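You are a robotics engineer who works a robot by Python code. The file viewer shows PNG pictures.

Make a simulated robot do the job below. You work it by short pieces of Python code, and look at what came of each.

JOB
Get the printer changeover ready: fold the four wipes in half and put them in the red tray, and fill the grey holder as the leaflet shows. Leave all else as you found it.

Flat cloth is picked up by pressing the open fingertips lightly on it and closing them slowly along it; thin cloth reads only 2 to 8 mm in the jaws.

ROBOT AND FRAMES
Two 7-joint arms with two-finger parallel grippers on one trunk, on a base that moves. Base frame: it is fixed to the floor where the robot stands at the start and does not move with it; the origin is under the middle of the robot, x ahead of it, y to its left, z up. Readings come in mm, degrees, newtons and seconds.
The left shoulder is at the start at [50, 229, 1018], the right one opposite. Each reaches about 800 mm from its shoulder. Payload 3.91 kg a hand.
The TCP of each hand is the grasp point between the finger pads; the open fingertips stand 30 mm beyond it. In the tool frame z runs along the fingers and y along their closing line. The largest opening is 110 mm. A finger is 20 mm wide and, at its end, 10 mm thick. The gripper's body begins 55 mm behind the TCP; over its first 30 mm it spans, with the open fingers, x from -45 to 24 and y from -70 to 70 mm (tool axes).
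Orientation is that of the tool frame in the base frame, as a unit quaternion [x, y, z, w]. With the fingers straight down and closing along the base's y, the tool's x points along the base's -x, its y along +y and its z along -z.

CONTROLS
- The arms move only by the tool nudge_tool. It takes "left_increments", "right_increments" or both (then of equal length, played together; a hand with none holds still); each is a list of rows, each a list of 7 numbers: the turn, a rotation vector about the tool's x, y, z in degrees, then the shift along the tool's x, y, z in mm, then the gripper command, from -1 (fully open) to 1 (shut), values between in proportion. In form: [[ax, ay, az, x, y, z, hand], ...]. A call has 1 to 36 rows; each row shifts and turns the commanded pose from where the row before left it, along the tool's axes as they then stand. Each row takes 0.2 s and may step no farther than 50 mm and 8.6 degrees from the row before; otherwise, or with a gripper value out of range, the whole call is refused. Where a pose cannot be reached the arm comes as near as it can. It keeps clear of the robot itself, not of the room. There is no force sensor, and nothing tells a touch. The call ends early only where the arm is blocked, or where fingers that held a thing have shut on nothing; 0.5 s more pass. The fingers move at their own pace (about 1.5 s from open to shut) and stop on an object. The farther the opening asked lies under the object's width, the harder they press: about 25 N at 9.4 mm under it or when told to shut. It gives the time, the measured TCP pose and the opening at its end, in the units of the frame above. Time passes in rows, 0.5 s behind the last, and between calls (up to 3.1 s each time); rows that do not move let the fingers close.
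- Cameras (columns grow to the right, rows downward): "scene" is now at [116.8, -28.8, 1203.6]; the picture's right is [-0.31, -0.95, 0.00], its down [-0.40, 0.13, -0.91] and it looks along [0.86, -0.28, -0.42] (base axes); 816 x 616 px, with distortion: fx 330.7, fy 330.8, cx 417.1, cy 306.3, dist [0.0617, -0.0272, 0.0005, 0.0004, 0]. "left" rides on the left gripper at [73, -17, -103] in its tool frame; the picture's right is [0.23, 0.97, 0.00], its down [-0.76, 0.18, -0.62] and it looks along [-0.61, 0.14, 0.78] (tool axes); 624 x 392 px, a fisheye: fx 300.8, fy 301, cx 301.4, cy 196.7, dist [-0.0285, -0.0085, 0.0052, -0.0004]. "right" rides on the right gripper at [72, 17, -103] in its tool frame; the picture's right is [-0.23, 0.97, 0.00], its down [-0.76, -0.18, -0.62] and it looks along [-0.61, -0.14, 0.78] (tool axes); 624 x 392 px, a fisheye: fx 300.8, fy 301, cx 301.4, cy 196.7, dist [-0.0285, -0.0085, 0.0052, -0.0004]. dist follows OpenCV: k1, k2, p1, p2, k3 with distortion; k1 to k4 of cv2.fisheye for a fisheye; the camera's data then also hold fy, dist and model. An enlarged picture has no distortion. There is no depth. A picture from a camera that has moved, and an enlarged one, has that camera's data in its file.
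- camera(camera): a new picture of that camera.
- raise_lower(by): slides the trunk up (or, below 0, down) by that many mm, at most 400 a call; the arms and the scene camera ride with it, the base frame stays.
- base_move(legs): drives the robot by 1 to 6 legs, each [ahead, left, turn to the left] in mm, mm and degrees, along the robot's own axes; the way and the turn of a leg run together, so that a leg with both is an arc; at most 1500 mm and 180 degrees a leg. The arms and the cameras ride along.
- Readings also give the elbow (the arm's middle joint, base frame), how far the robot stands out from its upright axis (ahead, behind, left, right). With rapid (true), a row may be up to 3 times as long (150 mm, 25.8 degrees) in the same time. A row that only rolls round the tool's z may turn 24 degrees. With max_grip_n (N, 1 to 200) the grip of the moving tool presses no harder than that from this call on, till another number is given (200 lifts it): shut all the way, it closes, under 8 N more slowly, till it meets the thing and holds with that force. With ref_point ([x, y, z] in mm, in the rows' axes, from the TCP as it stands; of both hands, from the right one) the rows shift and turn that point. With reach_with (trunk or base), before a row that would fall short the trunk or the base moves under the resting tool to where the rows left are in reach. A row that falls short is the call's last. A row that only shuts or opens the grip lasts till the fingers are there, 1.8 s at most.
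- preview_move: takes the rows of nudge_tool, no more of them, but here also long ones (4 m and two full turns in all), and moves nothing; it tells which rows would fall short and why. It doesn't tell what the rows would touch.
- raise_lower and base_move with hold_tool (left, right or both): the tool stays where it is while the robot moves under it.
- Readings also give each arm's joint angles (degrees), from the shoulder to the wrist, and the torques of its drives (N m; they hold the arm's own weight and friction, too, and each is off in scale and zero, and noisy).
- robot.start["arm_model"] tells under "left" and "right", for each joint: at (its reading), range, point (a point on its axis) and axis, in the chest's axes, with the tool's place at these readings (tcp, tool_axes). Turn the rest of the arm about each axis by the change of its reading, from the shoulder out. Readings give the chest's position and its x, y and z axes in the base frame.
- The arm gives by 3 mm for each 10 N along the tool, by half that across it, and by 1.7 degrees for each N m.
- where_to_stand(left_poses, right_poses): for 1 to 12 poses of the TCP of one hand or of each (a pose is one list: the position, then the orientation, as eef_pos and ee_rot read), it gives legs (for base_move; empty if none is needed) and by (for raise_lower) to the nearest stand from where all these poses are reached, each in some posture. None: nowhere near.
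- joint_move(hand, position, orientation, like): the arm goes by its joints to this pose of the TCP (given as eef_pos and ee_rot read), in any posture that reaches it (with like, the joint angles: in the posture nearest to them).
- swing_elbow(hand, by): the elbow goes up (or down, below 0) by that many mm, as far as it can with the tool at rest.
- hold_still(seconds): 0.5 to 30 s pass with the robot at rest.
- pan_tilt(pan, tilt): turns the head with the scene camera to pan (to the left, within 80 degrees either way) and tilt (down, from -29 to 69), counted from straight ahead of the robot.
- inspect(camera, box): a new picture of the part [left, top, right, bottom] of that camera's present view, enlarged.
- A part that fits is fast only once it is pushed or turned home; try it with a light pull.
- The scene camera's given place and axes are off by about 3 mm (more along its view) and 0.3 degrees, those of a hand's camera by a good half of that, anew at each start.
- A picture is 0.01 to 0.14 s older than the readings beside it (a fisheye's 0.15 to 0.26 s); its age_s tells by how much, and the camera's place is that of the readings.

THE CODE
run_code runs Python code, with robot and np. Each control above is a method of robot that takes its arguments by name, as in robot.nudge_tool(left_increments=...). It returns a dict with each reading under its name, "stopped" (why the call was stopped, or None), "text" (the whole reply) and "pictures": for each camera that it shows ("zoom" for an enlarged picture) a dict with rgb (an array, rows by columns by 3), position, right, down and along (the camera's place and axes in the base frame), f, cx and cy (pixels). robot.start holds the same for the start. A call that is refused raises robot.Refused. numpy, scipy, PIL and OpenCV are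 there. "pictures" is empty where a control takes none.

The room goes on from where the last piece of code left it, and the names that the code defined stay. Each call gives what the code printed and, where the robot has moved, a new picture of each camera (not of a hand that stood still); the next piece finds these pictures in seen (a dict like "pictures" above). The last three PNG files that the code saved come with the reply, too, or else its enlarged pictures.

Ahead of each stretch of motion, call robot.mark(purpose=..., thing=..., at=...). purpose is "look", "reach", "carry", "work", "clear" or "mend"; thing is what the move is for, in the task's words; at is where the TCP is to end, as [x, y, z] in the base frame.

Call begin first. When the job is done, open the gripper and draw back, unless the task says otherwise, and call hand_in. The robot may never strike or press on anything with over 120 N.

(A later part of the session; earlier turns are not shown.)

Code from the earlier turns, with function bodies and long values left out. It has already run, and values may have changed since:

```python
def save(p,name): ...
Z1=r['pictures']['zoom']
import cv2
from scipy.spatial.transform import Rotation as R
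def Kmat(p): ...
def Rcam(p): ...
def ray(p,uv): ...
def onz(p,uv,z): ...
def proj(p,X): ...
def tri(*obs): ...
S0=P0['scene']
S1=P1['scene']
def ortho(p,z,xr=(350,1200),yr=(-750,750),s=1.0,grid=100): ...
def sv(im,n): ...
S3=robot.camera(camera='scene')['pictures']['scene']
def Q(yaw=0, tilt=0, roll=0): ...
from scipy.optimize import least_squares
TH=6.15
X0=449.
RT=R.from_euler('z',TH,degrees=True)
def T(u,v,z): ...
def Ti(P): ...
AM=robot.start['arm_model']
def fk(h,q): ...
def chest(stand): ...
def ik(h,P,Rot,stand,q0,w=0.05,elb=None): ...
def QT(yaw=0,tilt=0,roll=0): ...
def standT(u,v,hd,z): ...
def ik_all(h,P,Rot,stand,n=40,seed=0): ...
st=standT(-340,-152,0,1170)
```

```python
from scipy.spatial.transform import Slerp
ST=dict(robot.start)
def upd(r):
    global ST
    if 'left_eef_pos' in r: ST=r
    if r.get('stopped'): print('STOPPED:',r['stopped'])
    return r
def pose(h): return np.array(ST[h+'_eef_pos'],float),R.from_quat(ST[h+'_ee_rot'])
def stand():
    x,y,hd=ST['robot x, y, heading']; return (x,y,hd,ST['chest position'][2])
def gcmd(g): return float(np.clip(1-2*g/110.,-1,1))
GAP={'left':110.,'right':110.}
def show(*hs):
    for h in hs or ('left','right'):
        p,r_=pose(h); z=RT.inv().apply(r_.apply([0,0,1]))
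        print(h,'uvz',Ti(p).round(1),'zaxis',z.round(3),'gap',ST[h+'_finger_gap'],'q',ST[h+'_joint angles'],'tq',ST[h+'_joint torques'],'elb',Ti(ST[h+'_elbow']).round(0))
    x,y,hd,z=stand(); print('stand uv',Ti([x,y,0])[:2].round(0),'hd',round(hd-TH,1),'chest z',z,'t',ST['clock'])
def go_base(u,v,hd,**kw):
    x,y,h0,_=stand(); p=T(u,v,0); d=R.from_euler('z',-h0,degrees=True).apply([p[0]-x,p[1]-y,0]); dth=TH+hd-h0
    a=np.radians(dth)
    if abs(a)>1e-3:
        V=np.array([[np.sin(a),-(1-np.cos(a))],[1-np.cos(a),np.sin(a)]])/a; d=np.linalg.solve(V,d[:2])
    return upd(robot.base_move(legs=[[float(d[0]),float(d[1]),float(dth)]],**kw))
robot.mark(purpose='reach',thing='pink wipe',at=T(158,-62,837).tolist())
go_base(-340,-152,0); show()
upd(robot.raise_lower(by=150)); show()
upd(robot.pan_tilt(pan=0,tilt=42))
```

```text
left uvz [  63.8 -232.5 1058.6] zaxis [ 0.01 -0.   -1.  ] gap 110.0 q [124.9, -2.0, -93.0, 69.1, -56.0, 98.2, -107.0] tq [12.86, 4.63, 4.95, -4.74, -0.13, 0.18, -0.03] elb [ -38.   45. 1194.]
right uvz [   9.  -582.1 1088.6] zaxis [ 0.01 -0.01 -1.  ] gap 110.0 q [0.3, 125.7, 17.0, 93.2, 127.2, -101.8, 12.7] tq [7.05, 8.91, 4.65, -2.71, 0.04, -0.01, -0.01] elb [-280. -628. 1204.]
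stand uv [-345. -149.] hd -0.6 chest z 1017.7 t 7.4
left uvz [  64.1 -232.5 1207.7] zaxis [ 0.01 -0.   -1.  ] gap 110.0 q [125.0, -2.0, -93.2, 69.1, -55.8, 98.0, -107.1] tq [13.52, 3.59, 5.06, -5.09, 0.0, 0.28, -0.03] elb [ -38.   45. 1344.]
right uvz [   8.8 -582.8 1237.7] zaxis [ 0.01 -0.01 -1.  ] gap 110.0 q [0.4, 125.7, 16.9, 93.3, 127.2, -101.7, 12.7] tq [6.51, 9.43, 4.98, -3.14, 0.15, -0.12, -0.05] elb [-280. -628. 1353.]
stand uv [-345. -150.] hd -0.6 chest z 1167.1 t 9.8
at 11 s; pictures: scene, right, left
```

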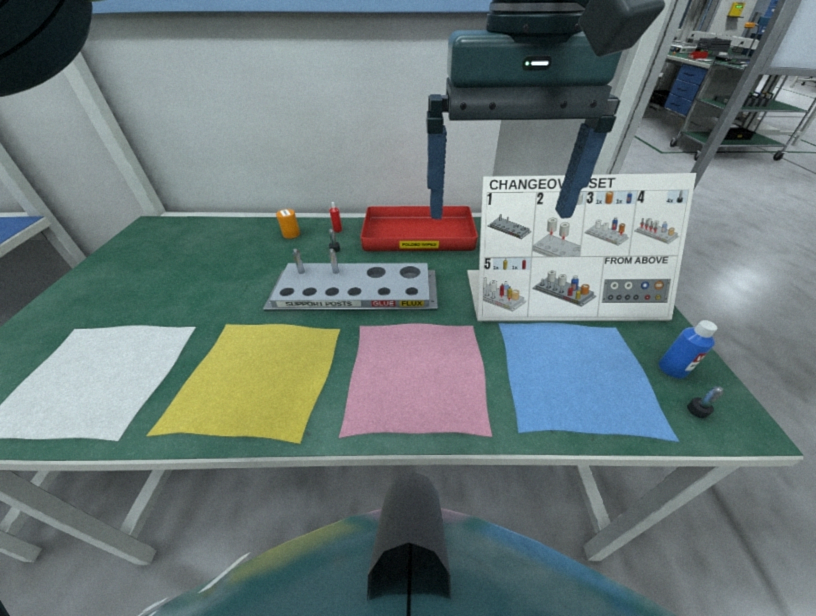

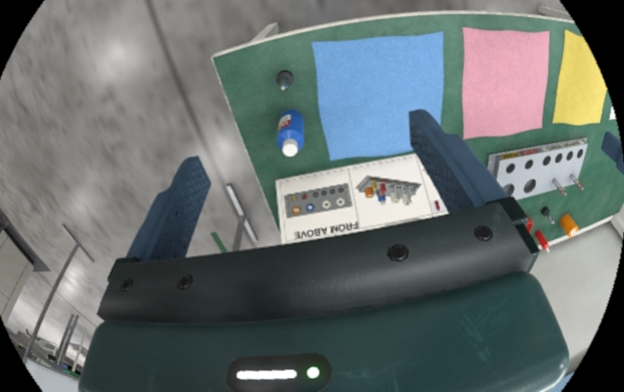

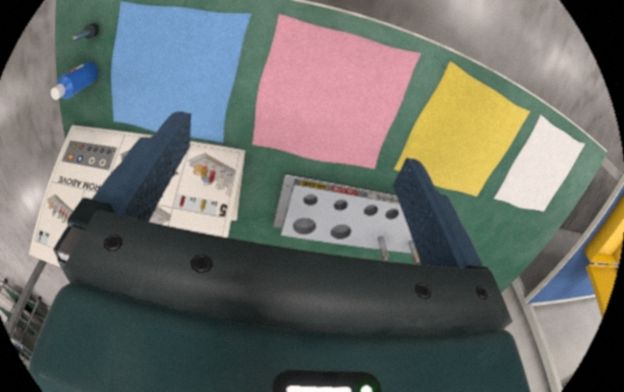

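```python
PA=dict(seen); SA=seen['scene']
def zoom(cam,box,name=None):
    p=robot.inspect(camera=cam,box=[int(b) for b in box])['pictures']['zoom']
    if name: save(p,name)
    return p
def orthoT(p,z,ur=(-50,850),vr=(-780,780),s=1.25,grid=100):
    us=np.arange(ur[1],ur[0],-s);vs=np.arange(vr[1],vr[0],-s)
    V,U=np.meshgrid(vs,us);P=RT.apply(np.c_[U.ravel(),V.ravel(),np.full(U.size,float(z))])+np.array([X0,0,0])
    uv=proj(p,P).reshape(U.shape+(2,)).astype(np.float32)
    c=((P-np.array(p['position']))@Rcam(p)); ok=(c[:,2]/np.linalg.norm(c,axis=1)>(0.05 if p.get('model')=='fisheye' else 0.4)).reshape(U.shape)
    im=cv2.remap(p['rgb'],uv[...,0],uv[...,1],cv2.INTER_CUBIC); im[~ok]=0
    im=np.ascontiguousarray(im)
    if grid:
        ov=im.copy()
        for x in np.arange(np.ceil(ur[0]/grid)*grid,ur[1],grid):
            r_=int(round((ur[1]-x)/s));cv2.line(ov,(0,r_),(im.shape[1],r_),(255,255,255),1)
            for I in (im,ov): cv2.putText(I,str(int(x)),(2,r_-2),0,0.4,(255,255,0),1)
        for y in np.arange(np.ceil(vr[0]/grid)*grid,vr[1],grid):
            c_=int(round((vr[1]-y)/s));cv2.line(ov,(c_,0),(c_,im.shape[0]),(255,255,255),1)
            for I in (im,ov): cv2.putText(I,str(int(y)),(c_+2,12),0,0.4,(255,255,0),1)
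        im=cv2.addWeighted(im,0.7,ov,0.3,0)
    return im
ZL=zoom('scene',[465,160,705,340],'a.png')
ZH=zoom('scene',[255,180,485,330],'b.png')
sv(orthoT(SA,805),'c.png')
print('leaflet top right',Ti(tri((SA,(695,174)),(S0,(533,202)))[0]))
```

```text
leaflet top right [ 433.27 -699.91 1070.58]
at 11 s; pictures: a.png, b.png, c.png
```

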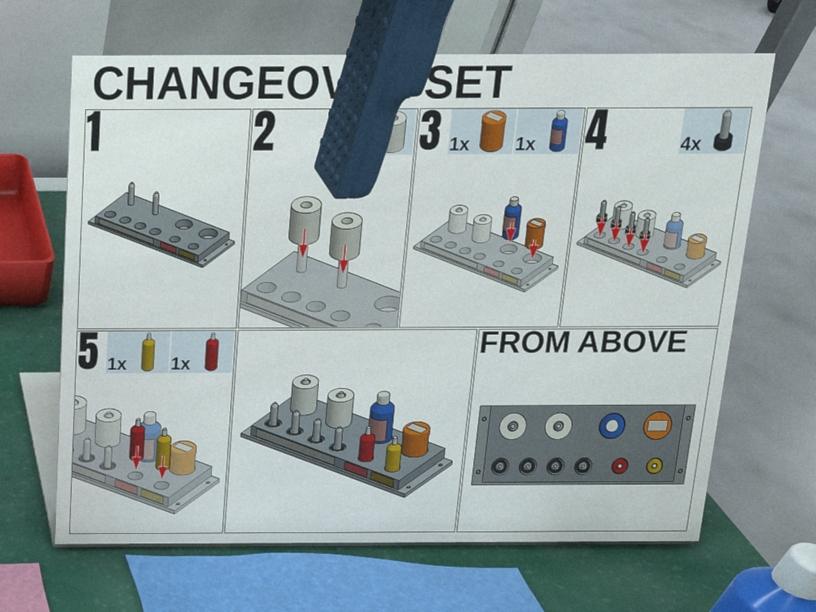

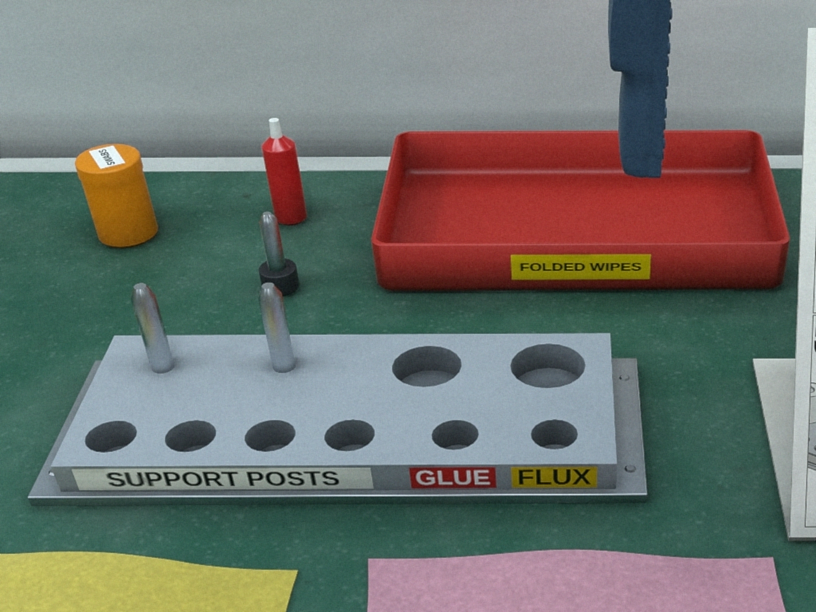

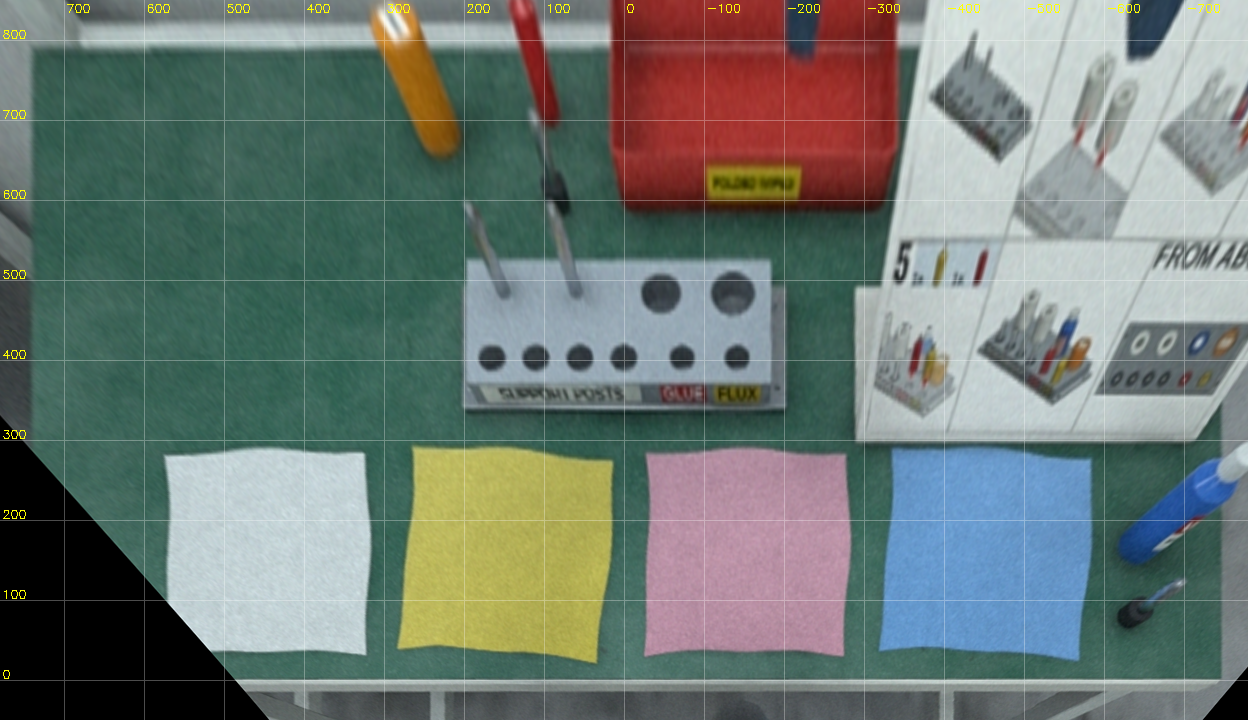

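```python
def wipe_mask(p,c,z=806.5,half=(160,150),s=1.0):
    ur=(c[0]-half[0],c[0]+half[0]);vr=(c[1]-half[1],c[1]+half[1])
    im=orthoT(p,z,ur,vr,s,0); b=cv2.GaussianBlur(im,(0,0),1.0).astype(float)
    n=im.shape[0]//2;m=im.shape[1]//2
    ref=np.median(b[n-15:n+15,m-15:m+15].reshape(-1,3),0); g=np.array([55,100,82.])
    d=ref-g; t=((b-g)@d)/(d@d)
    M=(t>0.5).astype(np.uint8); nl,lab=cv2.connectedComponents(M); M=(lab==lab[n,m])
    rr,cc=np.nonzero(M); return ur[1]-rr*s, vr[1]-cc*s
W={}
for nm,c in dict(pink=(158,-152),blue=(158,-454),yellow=(157,149)).items():
    Z=zoom('scene',np.r_[proj(SA,T(c[0],c[1],805))-[125,85],proj(SA,T(c[0],c[1],805))+[125,95]])
    U,V=wipe_mask(Z,c,half=(138,145))
    print(nm,U.mean().round(1),V.mean().round(1),len(U))
    for dv in [110,90,45,0,-45,-90,-110]:
        k=np.abs(V-(c[1]+dv))<3; print('  ',dv,U[k].min(),U[k].max(),(U[k].min()+U[k].max())/2)
```

```text
pink 158.8 -154.0 61646
   110 32.0 280.0 156.0
   90 35.0 280.0 157.5
   45 38.0 284.0 161.0
   0 35.0 287.0 161.0
   -45 37.0 283.0 160.0
   -90 33.0 279.0 156.0
   -110 31.0 279.0 155.0
blue 159.0 -453.0 61879
   110 39.0 286.0 162.5
   90 41.0 285.0 163.0
   45 39.0 286.0 162.5
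   0 35.0 288.0 161.5
   -45 34.0 282.0 158.0
   -90 27.0 275.0 151.0
   -110 24.0 274.0 149.0
yellow 158.7 144.8 61894
   110 40.0 288.0 164.0
   90 42.0 288.0 165.0
   45 39.0 286.0 162.5
   0 35.0 288.0 161.5
   -45 33.0 283.0 158.0
   -90 26.0 274.0 150.0
   -110 22.0 272.0 147.0
at 11 s; pictures: 129_zoom.png, 130_zoom.png, 131_zoom.png
```

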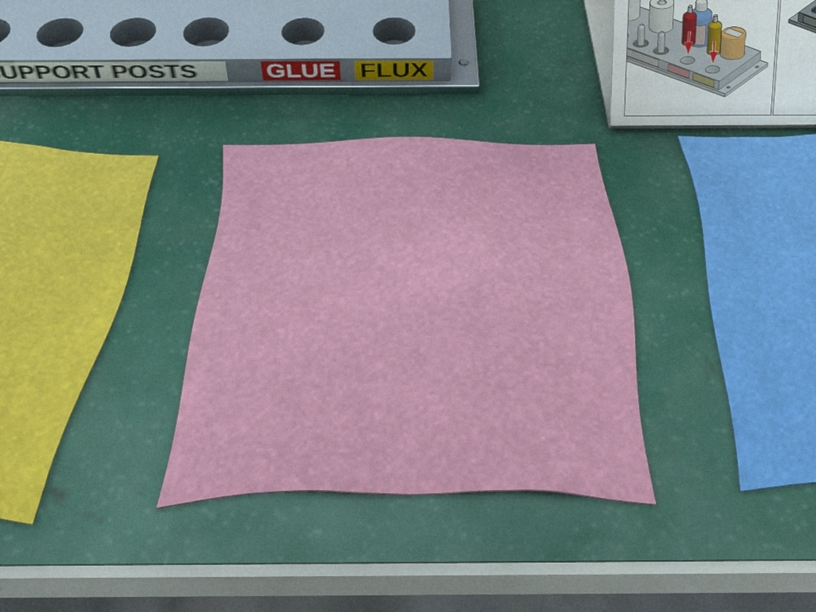

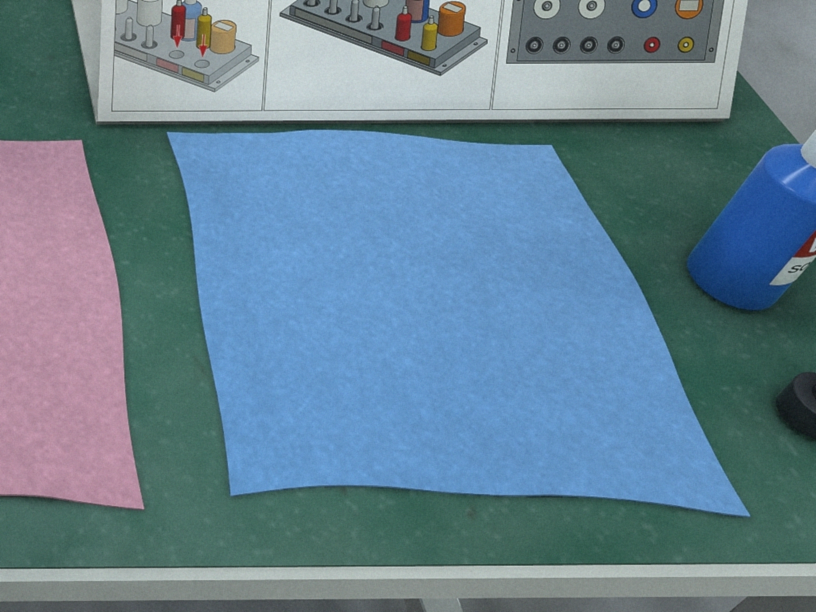

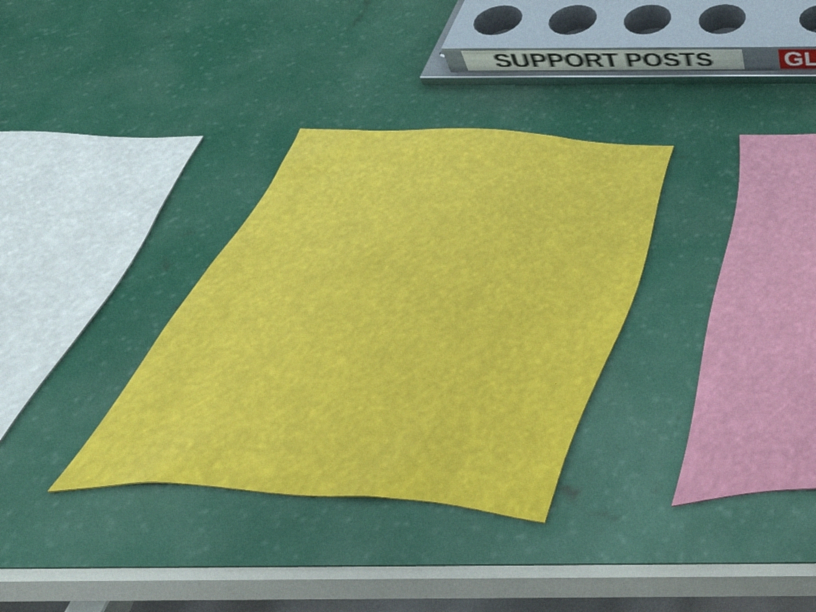

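```python
def jm(h,P,Ro,like=None):
    kw=dict(hand=h,position=[float(a) for a in P],orientation=[float(a) for a in Ro.as_quat()])
    if like is not None: kw['like']=[float(a) for a in like]
    return upd(robot.joint_move(**kw))
robot.mark(purpose='reach',thing='pink wipe',at=T(158,-64,837).tolist())
try:
    jm('left',T(158,-64,905),QT(0,0,90),[68,23,-76,88,65,-91,-34])
    jm('right',T(158,-244,905),QT(0,0,-90),[68,23,-76,88,65,-91,-34])
except robot.Refused as e: print('refused',e)
show()
```

```text
left uvz [158.2 -64.5 905. ] zaxis [ 0.  0. -1.] gap 110.0 q [69.2, 22.8, -73.0, 84.5, 69.9, -96.5, -31.8] tq [15.04, 0.43, 5.92, 0.13, -0.11, 0.18, 0.0] elb [ -15.  179. 1069.]
right uvz [ 158.6 -244.4  905.5] zaxis [-0.  0. -1.] gap 110.0 q [68.7, 22.7, -72.1, 84.0, 69.7, -96.7, -33.3] tq [14.88, -0.98, 5.3, 2.16, -0.03, 0.06, 0.03] elb [ -21. -484. 1067.]
stand uv [-345. -150.] hd -0.6 chest z 1167.8 t 19.8
at 20 s; pictures: scene, right, left
```

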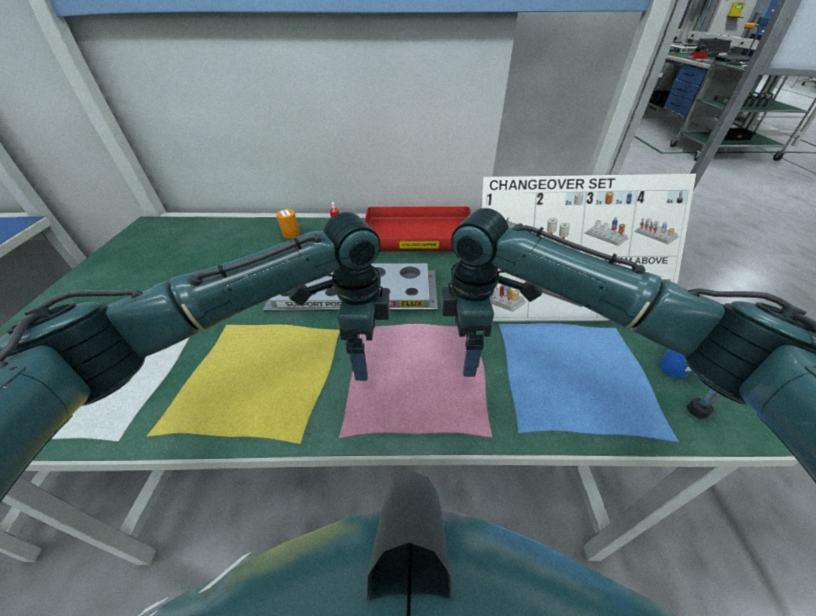

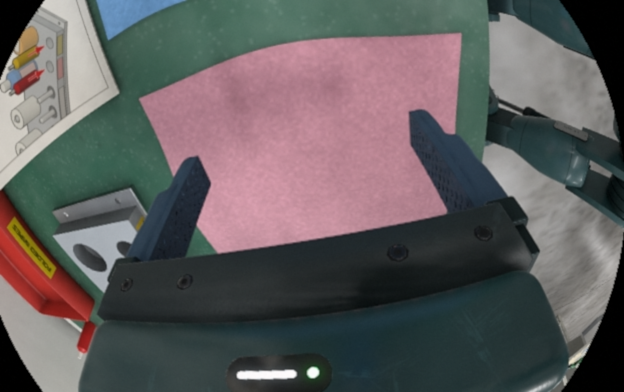

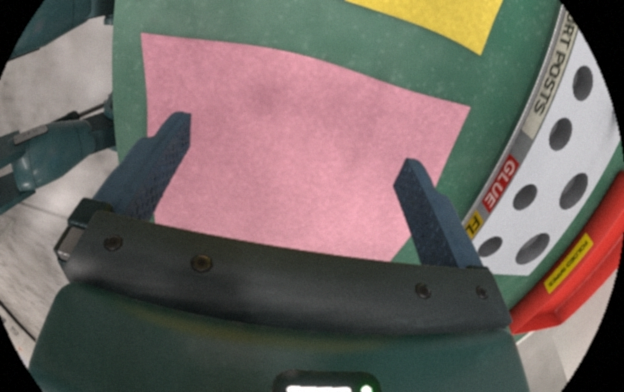

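```python
PB=dict(seen)
def subpix(p,uv,w=5):
    g=cv2.cvtColor(p['rgb'],cv2.COLOR_RGB2GRAY); c=np.array([[uv]],np.float32)
    cv2.cornerSubPix(g,c,(w,w),(-1,-1),(3,40,0.01)); return c.ravel()
for h,uvs in [('left',[(141,33),(470,107)]),('right',[(461,33),(139,99)])]:
    c=[subpix(PB[h],a) for a in uvs]; print(h,c)
    for z in [803,806.5,810]:
        X=Ti(onz(PB[h],c,z)); print(z,X[:,:2].round(1).tolist(),'mid',X[:,0].mean().round(1),'len',np.linalg.norm(X[0]-X[1]).round(1))
c=[subpix(SA,a,3) for a in [(340,437),(359,326),(492,436),(473,326)]]
print(Ti(onz(SA,c,806.5)))
print(Ti(tri((PB['left'],subpix(PB['left'],(141,33))),(SA,c[0]))[0]),Ti(tri((PB['left'],subpix(PB['left'],(470,107))),(SA,c[1]))[0]))
print(Ti(tri((PB['right'],subpix(PB['right'],(461,33))),(SA,c[2]))[0]),Ti(tri((PB['right'],subpix(PB['right'],(139,99))),(SA,c[3]))[0]))

CMD={}
def mkrows(h,seq,start=None):
    p,r_=start if start is not None else pose(h); rows=[]
    for P,Ro,g in seq:
        d=r_.inv().apply(np.array(P)-p); a=(r_.inv()*Ro).as_rotvec(degrees=True)
        rows.append([float(x) for x in (*a,*d,gcmd(g))]); p,r_=np.array(P,float),Ro
    return rows
def interp(start,wps):
    # wps: (pos,rot,gap,nrows) straight pieces
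    p,r_,g=start; out=[]
    for P,Ro,G,n in wps:
        P=np.array(P,float); sl=Slerp([0,1],R.concatenate([r_,Ro]))
        for i in range(1,n+1):
            t=i/n; out.append((p+(P-p)*t,sl(t),g+(G-g)*t))
        p,r_,g=P,Ro,G
    return out
def run(left=None,right=None,cmd=False,check=True,dry=False,**kw):
    a={};seqs={}
    for h,w in (('left',left),('right',right)):
        if w is None: continue
        s=CMD[h] if (cmd and h in CMD) else pose(h)
        seqs[h]=interp((*s,GAP[h]),w); a[h+'_increments']=mkrows(h,seqs[h],s)
    if check or dry:
        pv=robot.preview_move(**a)
        if dry: print(pv['text']); return pv
        if 'short' in pv['text'] and 'no row' not in pv['text'].lower() and 'none' not in pv['text'].lower():
            print('PREVIEW:',pv['text']); raise RuntimeError('would fall short')
    r=upd(robot.nudge_tool(**a,**kw))
    for h in seqs: CMD[h]=seqs[h][-1][:2]; GAP[h]=seqs[h][-1][2]
    return r
run(left=[(T(158,-64,846),QT(0,0,90),56,5)],right=[(T(158,-244,846),QT(0,0,-90),56,5)],dry=True)
```

```text
left [array([140.52,  32.22], dtype=float32), array([470.3 , 106.63], dtype=float32)]
803 [[29.4, -29.5], [288.7, -29.0]] mid 159.1 len 259.3
806.5 [[31.3, -28.8], [286.2, -28.4]] mid 158.8 len 254.9
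810 [[33.2, -28.2], [283.7, -27.7]] mid 158.5 len 250.5
right [array([460.87,  32.51], dtype=float32), array([138.26,  98.23], dtype=float32)]
803 [[31.7, -277.8], [281.3, -282.9]] mid 156.5 len 249.6
806.5 [[33.6, -278.5], [278.9, -283.5]] mid 156.3 len 245.4
810 [[35.5, -279.1], [276.6, -284.0]] mid 156.0 len 241.1
[[  29.18  -25.35  806.5 ]
 [ 282.14  -27.33  806.5 ]
 [  29.79 -273.65  806.5 ]
 [ 281.1  -276.49  806.5 ]]
[ 30.21 -27.09 805.89] [285.03 -27.63 805.66]
[  31.64 -276.18  801.7 ] [ 289.03 -280.13  795.4 ]
every row is in reach
at 20 s; pictures: scene
```

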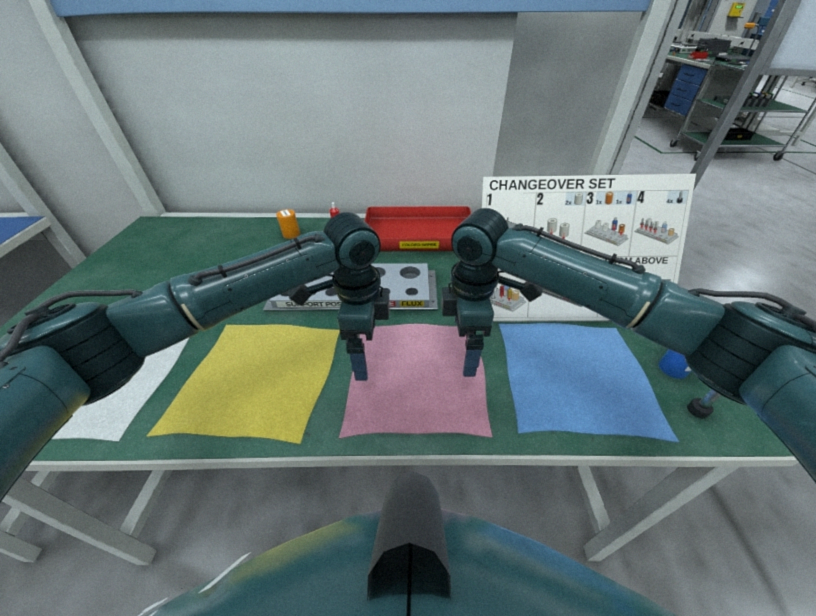

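```python
def run(left=None,right=None,cmd=False,dry=False,**kw):
    a={};seqs={}
    for h,w in (('left',left),('right',right)):
        if w is None: continue
        s=CMD[h] if (cmd and h in CMD) else pose(h)
        seqs[h]=interp((*s,GAP[h]),w); a[h+'_increments']=mkrows(h,seqs[h],s)
    pv=robot.preview_move(**a)
    if dry: print(pv['text']); return pv
    if 'every row is in reach' not in pv['text'] and 'reach_with' not in kw:
        print('PREVIEW:',pv['text']); raise RuntimeError('would fall short')
    r=upd(robot.nudge_tool(**a,**kw))
    for h in seqs: CMD[h]=seqs[h][-1][:2]; GAP[h]=seqs[h][-1][2]
    return r
def lag(h): return RT.inv().apply(pose(h)[0]-CMD[h][0])
def jac(h,q):
    p0,A0,_=fk(h,q);J=np.zeros((6,7))
    for i in range(7):
        q2=np.array(q,float);q2[i]+=0.05;p,A,_=fk(h,q2)
        J[:3,i]=(p-p0)/1000/np.radians(0.05);J[3:,i]=cv2.Rodrigues(A@A0.T)[0].ravel()/np.radians(0.05)
    return J
def rep(*hs):
    for h in hs or ('left','right'):
        print(h,'uvz',Ti(pose(h)[0]).round(1),'lag',lag(h).round(1),'gap',ST[h+'_finger_gap'],'tq',ST[h+'_joint torques'])
RL,RR=QT(0,0,90),QT(0,0,-90)
run(left=[(T(160,-64,850),RL,56,4),(T(160,-64,841),RL,56,2)],right=[(T(157.5,-244,846),RR,56,4),(T(157.5,-244,836),RR,56,2)]);rep()
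run(left=[(T(160,-64,837),RL,56,2)],right=[(T(157.5,-244,832),RR,56,2)],cmd=True);rep()
```

```text
left uvz [159.6 -64.  840.4] lag [-0.4  0.  -0.6] gap 55.6 tq [15.07, -0.15, 5.75, 0.94, -0.13, 0.23, -0.02]
right uvz [ 157.5 -244.4  835.3] lag [ 0.  -0.4 -0.7] gap 56.2 tq [14.86, -1.23, 5.16, 2.67, 0.0, 0.05, -0.05]
left uvz [159.6 -63.9 836.9] lag [-0.4  0.1 -0.1] gap 55.6 tq [14.51, -0.16, 5.63, 0.4, -0.18, 0.23, -0.04]
right uvz [ 157.5 -244.1  831.5] lag [-0.  -0.1 -0.5] gap 56.2 tq [14.63, -1.27, 5.1, 2.54, -0.05, 0.05, -0.02]
at 22 s; pictures: scene, right, left
```

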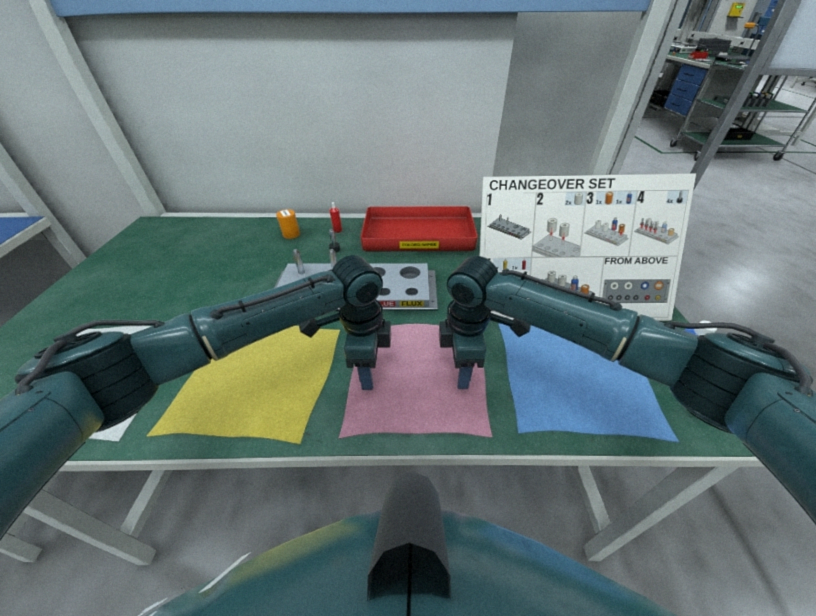

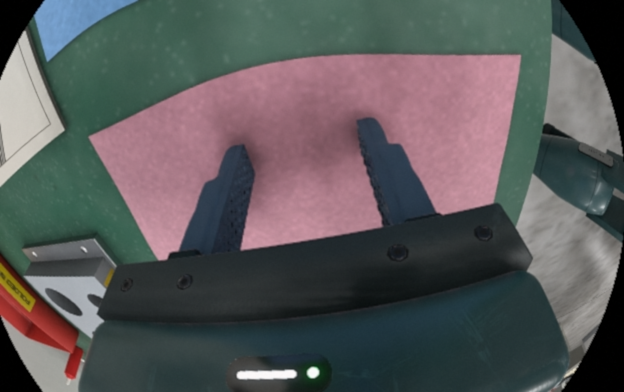

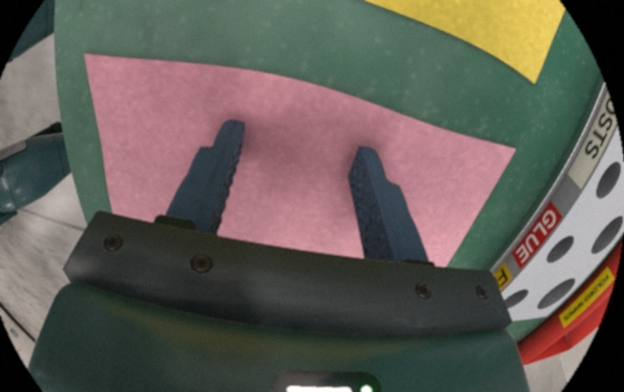

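```python
run(left=[(T(160,-64,835),RL,56,1)],right=[(T(157.5,-244,829.5),RR,56,1)],cmd=True);rep()
```

```text
left uvz [159.9 -64.1 836.3] lag [-0.1 -0.1  1.3] gap 55.6 tq [13.36, -0.28, 4.81, 0.23, -0.18, 0.28, -0.02]
right uvz [ 157.4 -244.4  830.7] lag [-0.1 -0.4  1.2] gap 56.2 tq [13.33, -1.14, 4.52, 2.29, -0.04, 0.14, -0.05]
at 22 s; pictures: scene
```

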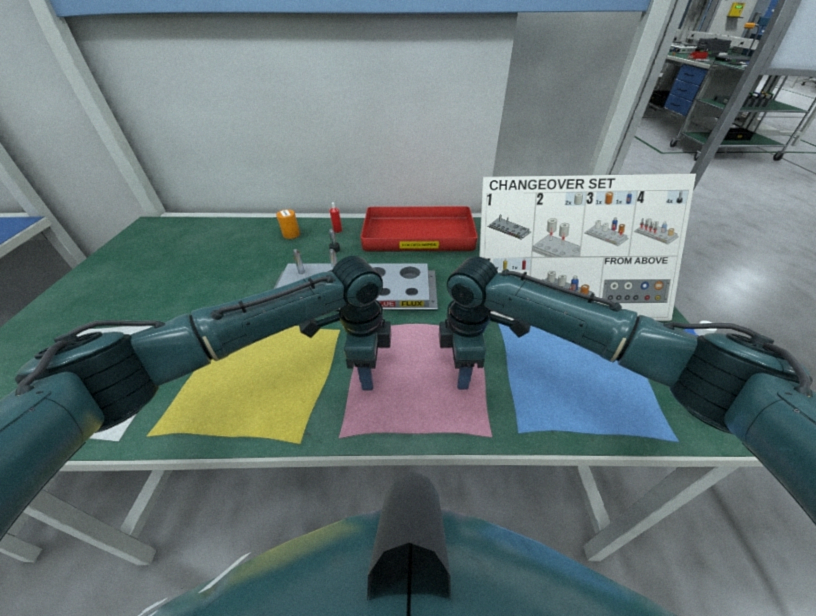

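```python
robot.mark(purpose='work',thing='pink wipe',at=T(160,-64,835).tolist())
pl,pr=T(160,-64,834.3),T(157.5,-244,828.8)
run(left=[(pl,RL,52,1),(pl,RL,12,8),(pl,RL,0,1)],right=[(pr,RR,52,1),(pr,RR,12,8),(pr,RR,0,1)],cmd=True);rep()
z=zoom('scene',[320,290,510,450],'a.png')
```

```text
left uvz [159.4 -64.4 835.9] lag [-0.6 -0.4  1.6] gap 2.5 tq [13.6, 1.15, 5.02, -0.25, -0.27, -0.19, -0.02]
right uvz [ 157.1 -243.2  830.8] lag [-0.4  0.8  2. ] gap 4.3 tq [12.48, 0.44, 3.65, 1.81, -0.07, -0.27, 0.02]
at 50 s; pictures: scene, right, left, a.png
```

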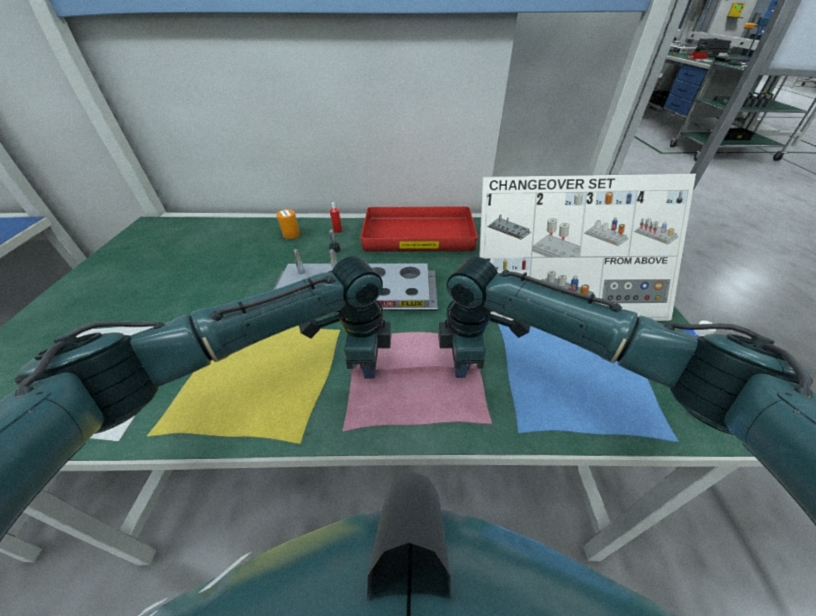

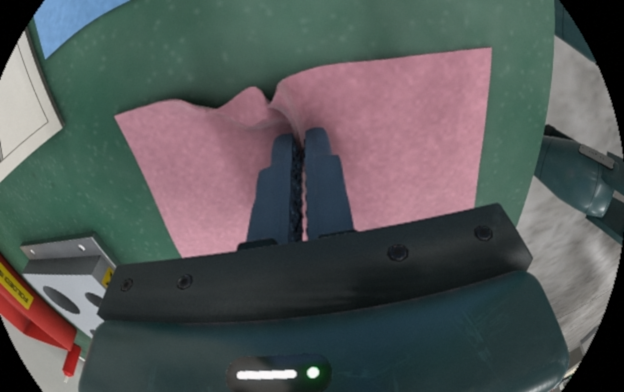

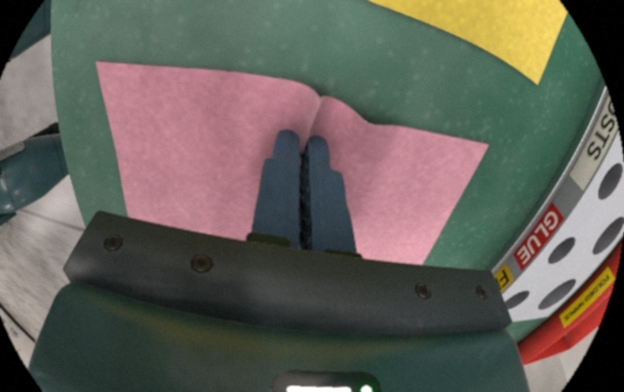

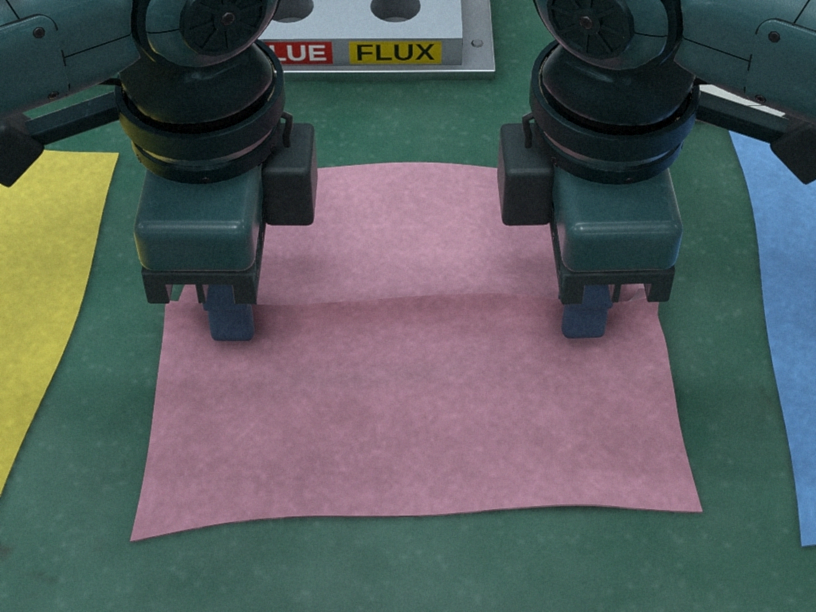

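```python
for h,uvs,zz in [('left',[(96,62),(488,144)],807),('right',[(491,47),(115,116)],801.5)]:
    c=[subpix(seen[h],a) for a in uvs]; X=Ti(onz(seen[h],c,zz)); print(h,X[:,:2].round(1).tolist(),'mid',X[:,0].mean().round(1))
run(left=[(T(160,-64,850),RL,0,2),(T(185,-64,985),QT(0,8,90),0,9)],right=[(T(157.5,-244,845),RR,0,2),(T(183,-244,980),QT(0,8,-90),0,9)],cmd=True);rep()
print(ST['clock'])
z=zoom('scene',[320,270,510,430],'a.png')
```

```text
left [[42.6, -31.5], [261.1, -32.0]] mid 151.8
right [[52.6, -284.0], [251.8, -289.4]] mid 152.2
left uvz [184.9 -63.8 985.3] lag [-0.1  0.2  0.3] gap 2.3 tq [15.56, 0.64, 5.92, -0.17, -0.36, 0.0, 0.03]
right uvz [ 182.4 -243.3  979.7] lag [-0.6  0.7 -0.3] gap 2.3 tq [15.44, -0.54, 5.58, 1.6, -0.23, -0.07, 0.0]
53.1
at 53 s; pictures: scene, right, left, a.png
```

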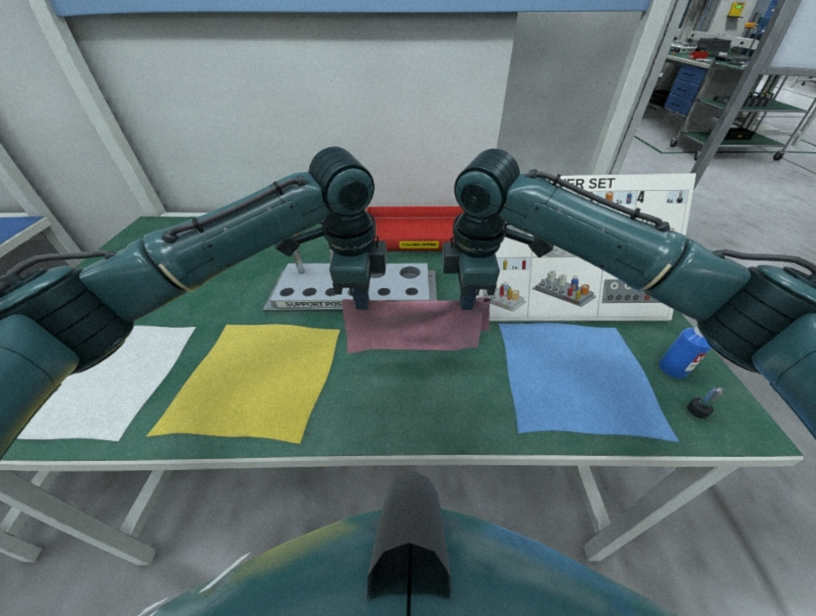

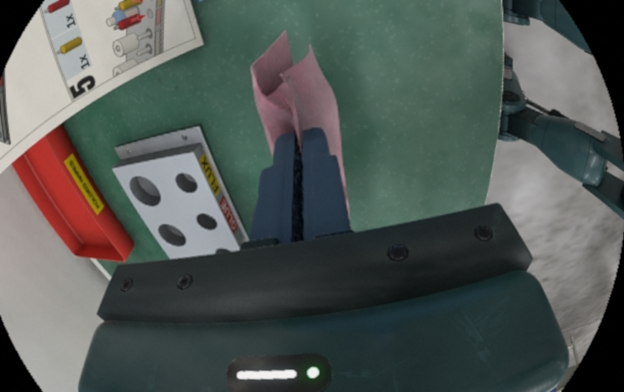

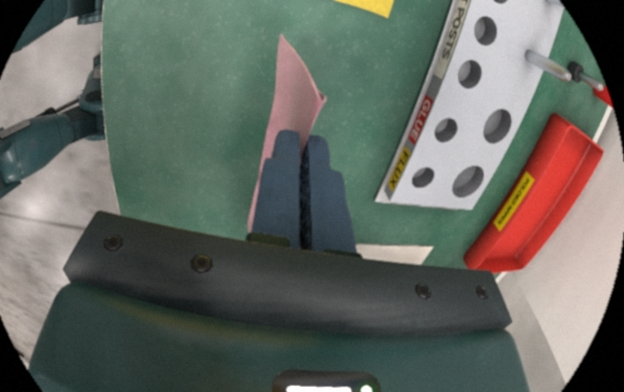

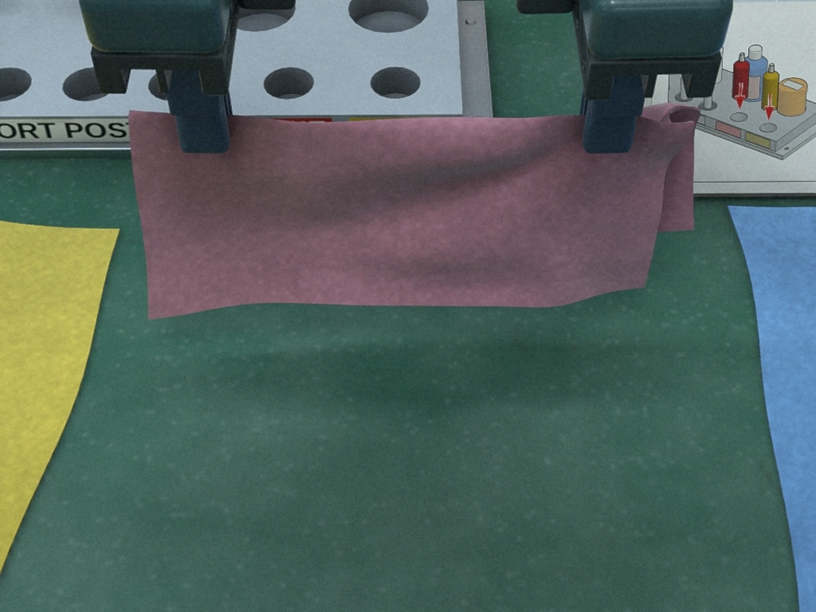

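```python
for nm,a,b in [('L near',(seen['left'],(281,34)),(z,(149,319))),('R near',(seen['right'],(310,44)),(z,(645,287))),('R far',(seen['right'],(286,31)),(z,(694,230)))]:
    X,e=tri(a,b); print(nm,Ti(X).round(0),e)
zl=zoom('left',[220,10,400,200],'a.png'); zr=zoom('right',[210,10,390,200],'b.png')
```

```text
L near [178. -23. 840.] [1.6, 1.6]
R near [ 189. -272.  844.] [4.7, 4.7]
R far [ 197. -292.  878.] [3.1, 3.1]
at 54 s; pictures: a.png, b.png
```

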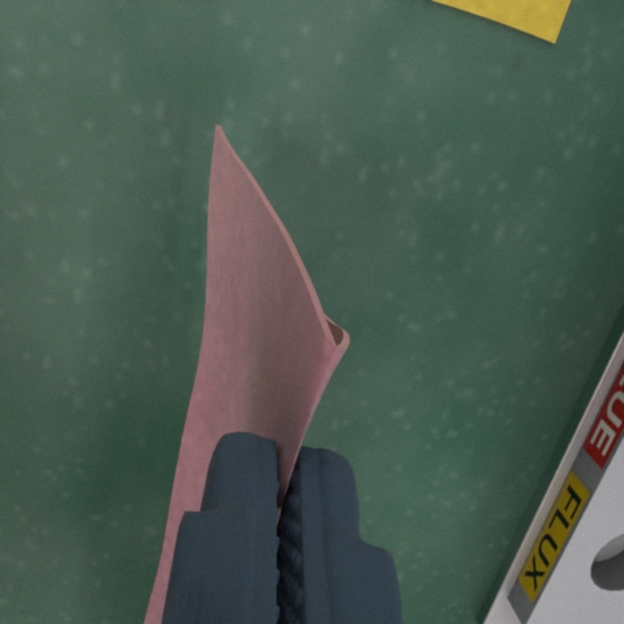

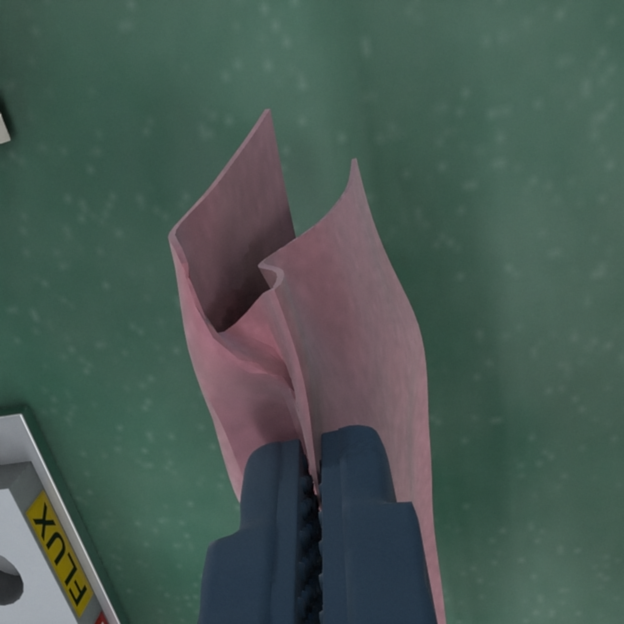

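```python
def both(seq,vc,half=90,dzr=-5.5,dur=-2,yaw=0):
    L=[];Rr=[]
    for u,zz,t,g,n in seq:
        d=R.from_euler('z',yaw,degrees=True).apply([0,half,0])
        L.append((T(u+d[0],vc+d[1],zz),QT(yaw,t,90),g,n)); Rr.append((T(u+dur-d[0],vc-d[1],zz+dzr),QT(yaw,t,-90),g,n))
    return dict(left=L,right=Rr)
run(**both([(168,950,12,0,3),(125,915,20,0,4),(75,872,32,0,5),(42,847,40,0,4)],-154),cmd=True);rep()
z=zoom('scene',[320,310,510,470],'a.png')
```

```text
left uvz [ 41.9 -64.2 846.9] lag [-0.1 -0.2 -0.1] gap 2.3 tq [10.08, 1.08, 4.94, 1.85, -0.61, -0.07, -0.05]
right uvz [  39.4 -243.8  840.4] lag [-0.6  0.2 -1.1] gap 2.3 tq [10.07, 0.65, 4.51, 3.73, -0.51, -0.21, -0.06]
at 58 s; pictures: scene, right, left, a.png
```

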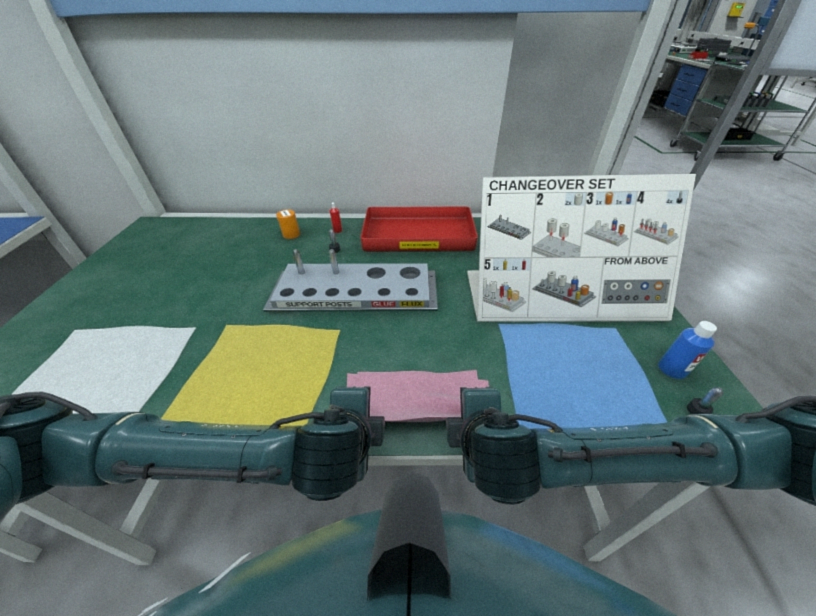

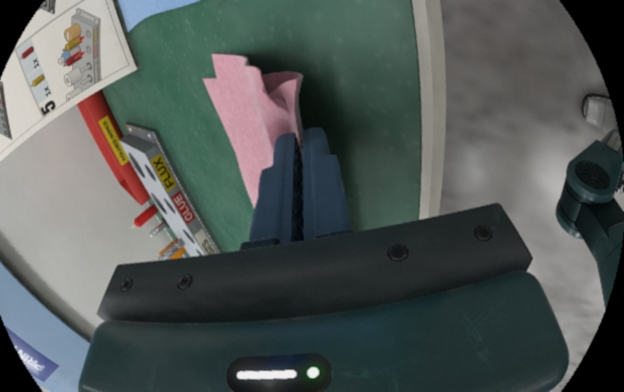

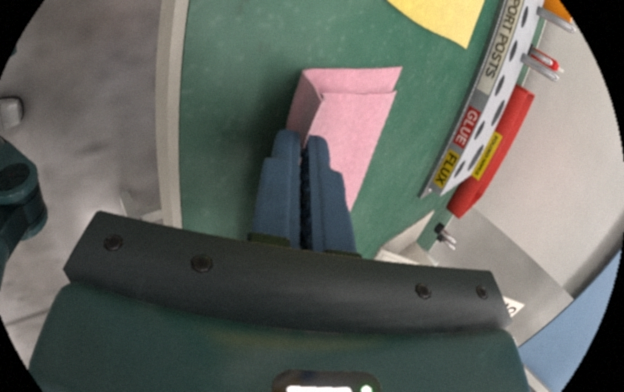

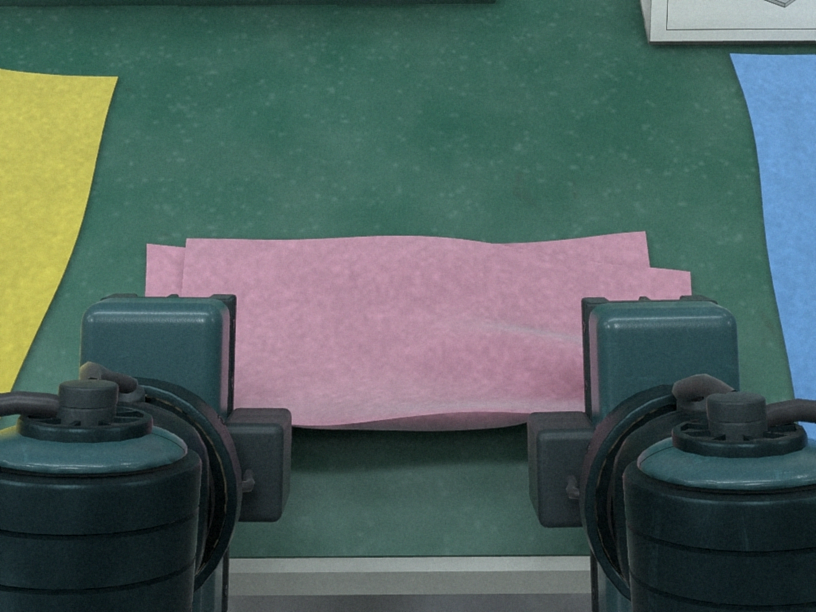

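```python
robot.mark(purpose='clear',thing='pink wipe',at=T(0,-64,900).tolist())
run(**both([(39,847,40,20,3),(12,862,40,22,3),(0,915,35,40,3)],-154),cmd=True);rep();print(ST['clock'])
z=zoom('scene',[320,310,510,470],'a.png')
```

```text
left uvz [ -0.  -63.8 914.6] lag [-0.   0.2 -0.4] gap 40.1 tq [9.02, 0.61, 4.19, 0.71, -0.73, 0.19, 0.02]
right uvz [  -2.5 -244.   908.8] lag [-0.5 -0.  -0.7] gap 39.8 tq [9.1, -0.48, 3.86, 3.12, -0.56, -0.06, 0.01]
65.1
at 65 s; pictures: scene, right, left, a.png
```

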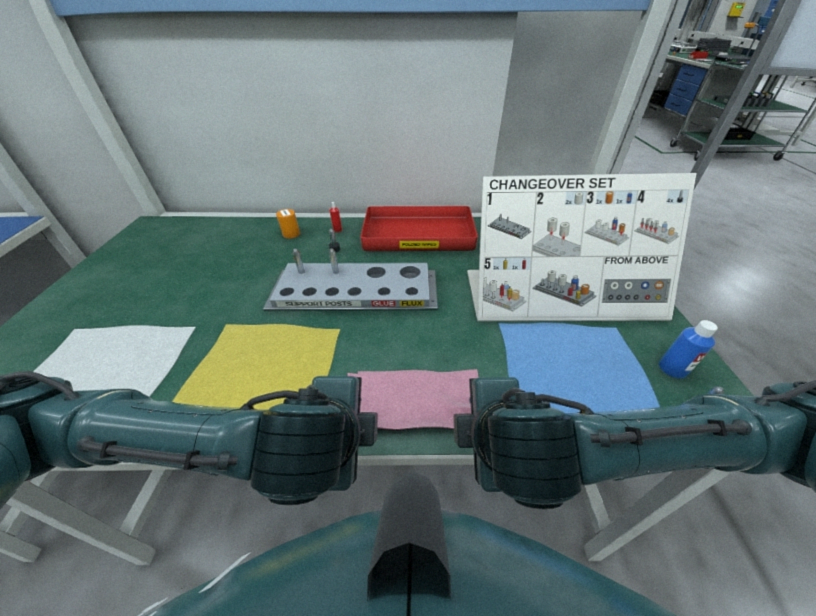

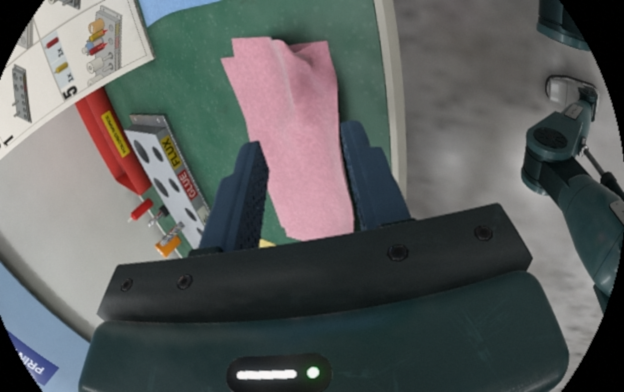

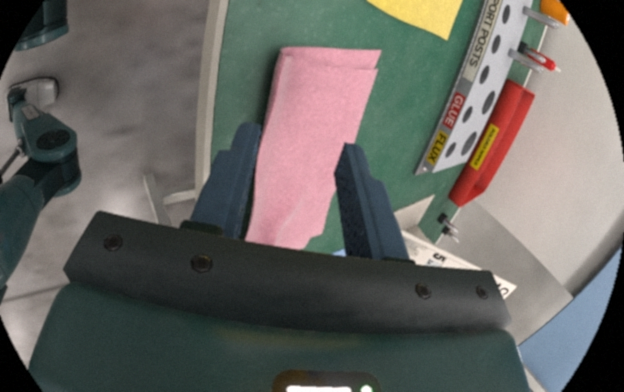

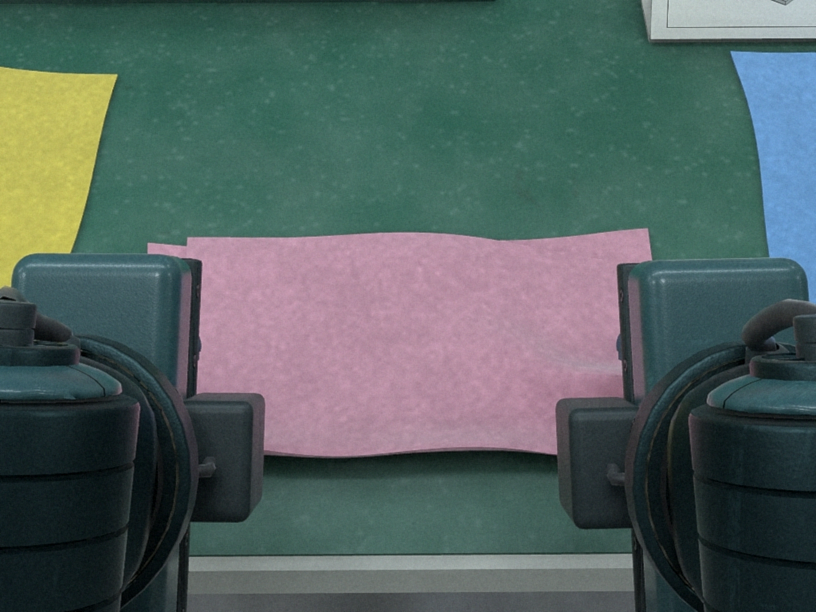

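```python
zl=zoom('left',[240,20,410,190],'a.png'); zr=zoom('right',[200,15,370,185],'b.png')
a=orthoT(seen['left'],808,(0,250),(-160,20),0.5,50); b=orthoT(seen['right'],802,(0,250),(-330,-160),0.5,50)
sv(np.hstack([a,b]),'c.png')
```

```text
at 65 s; pictures: a.png, b.png, c.png
```

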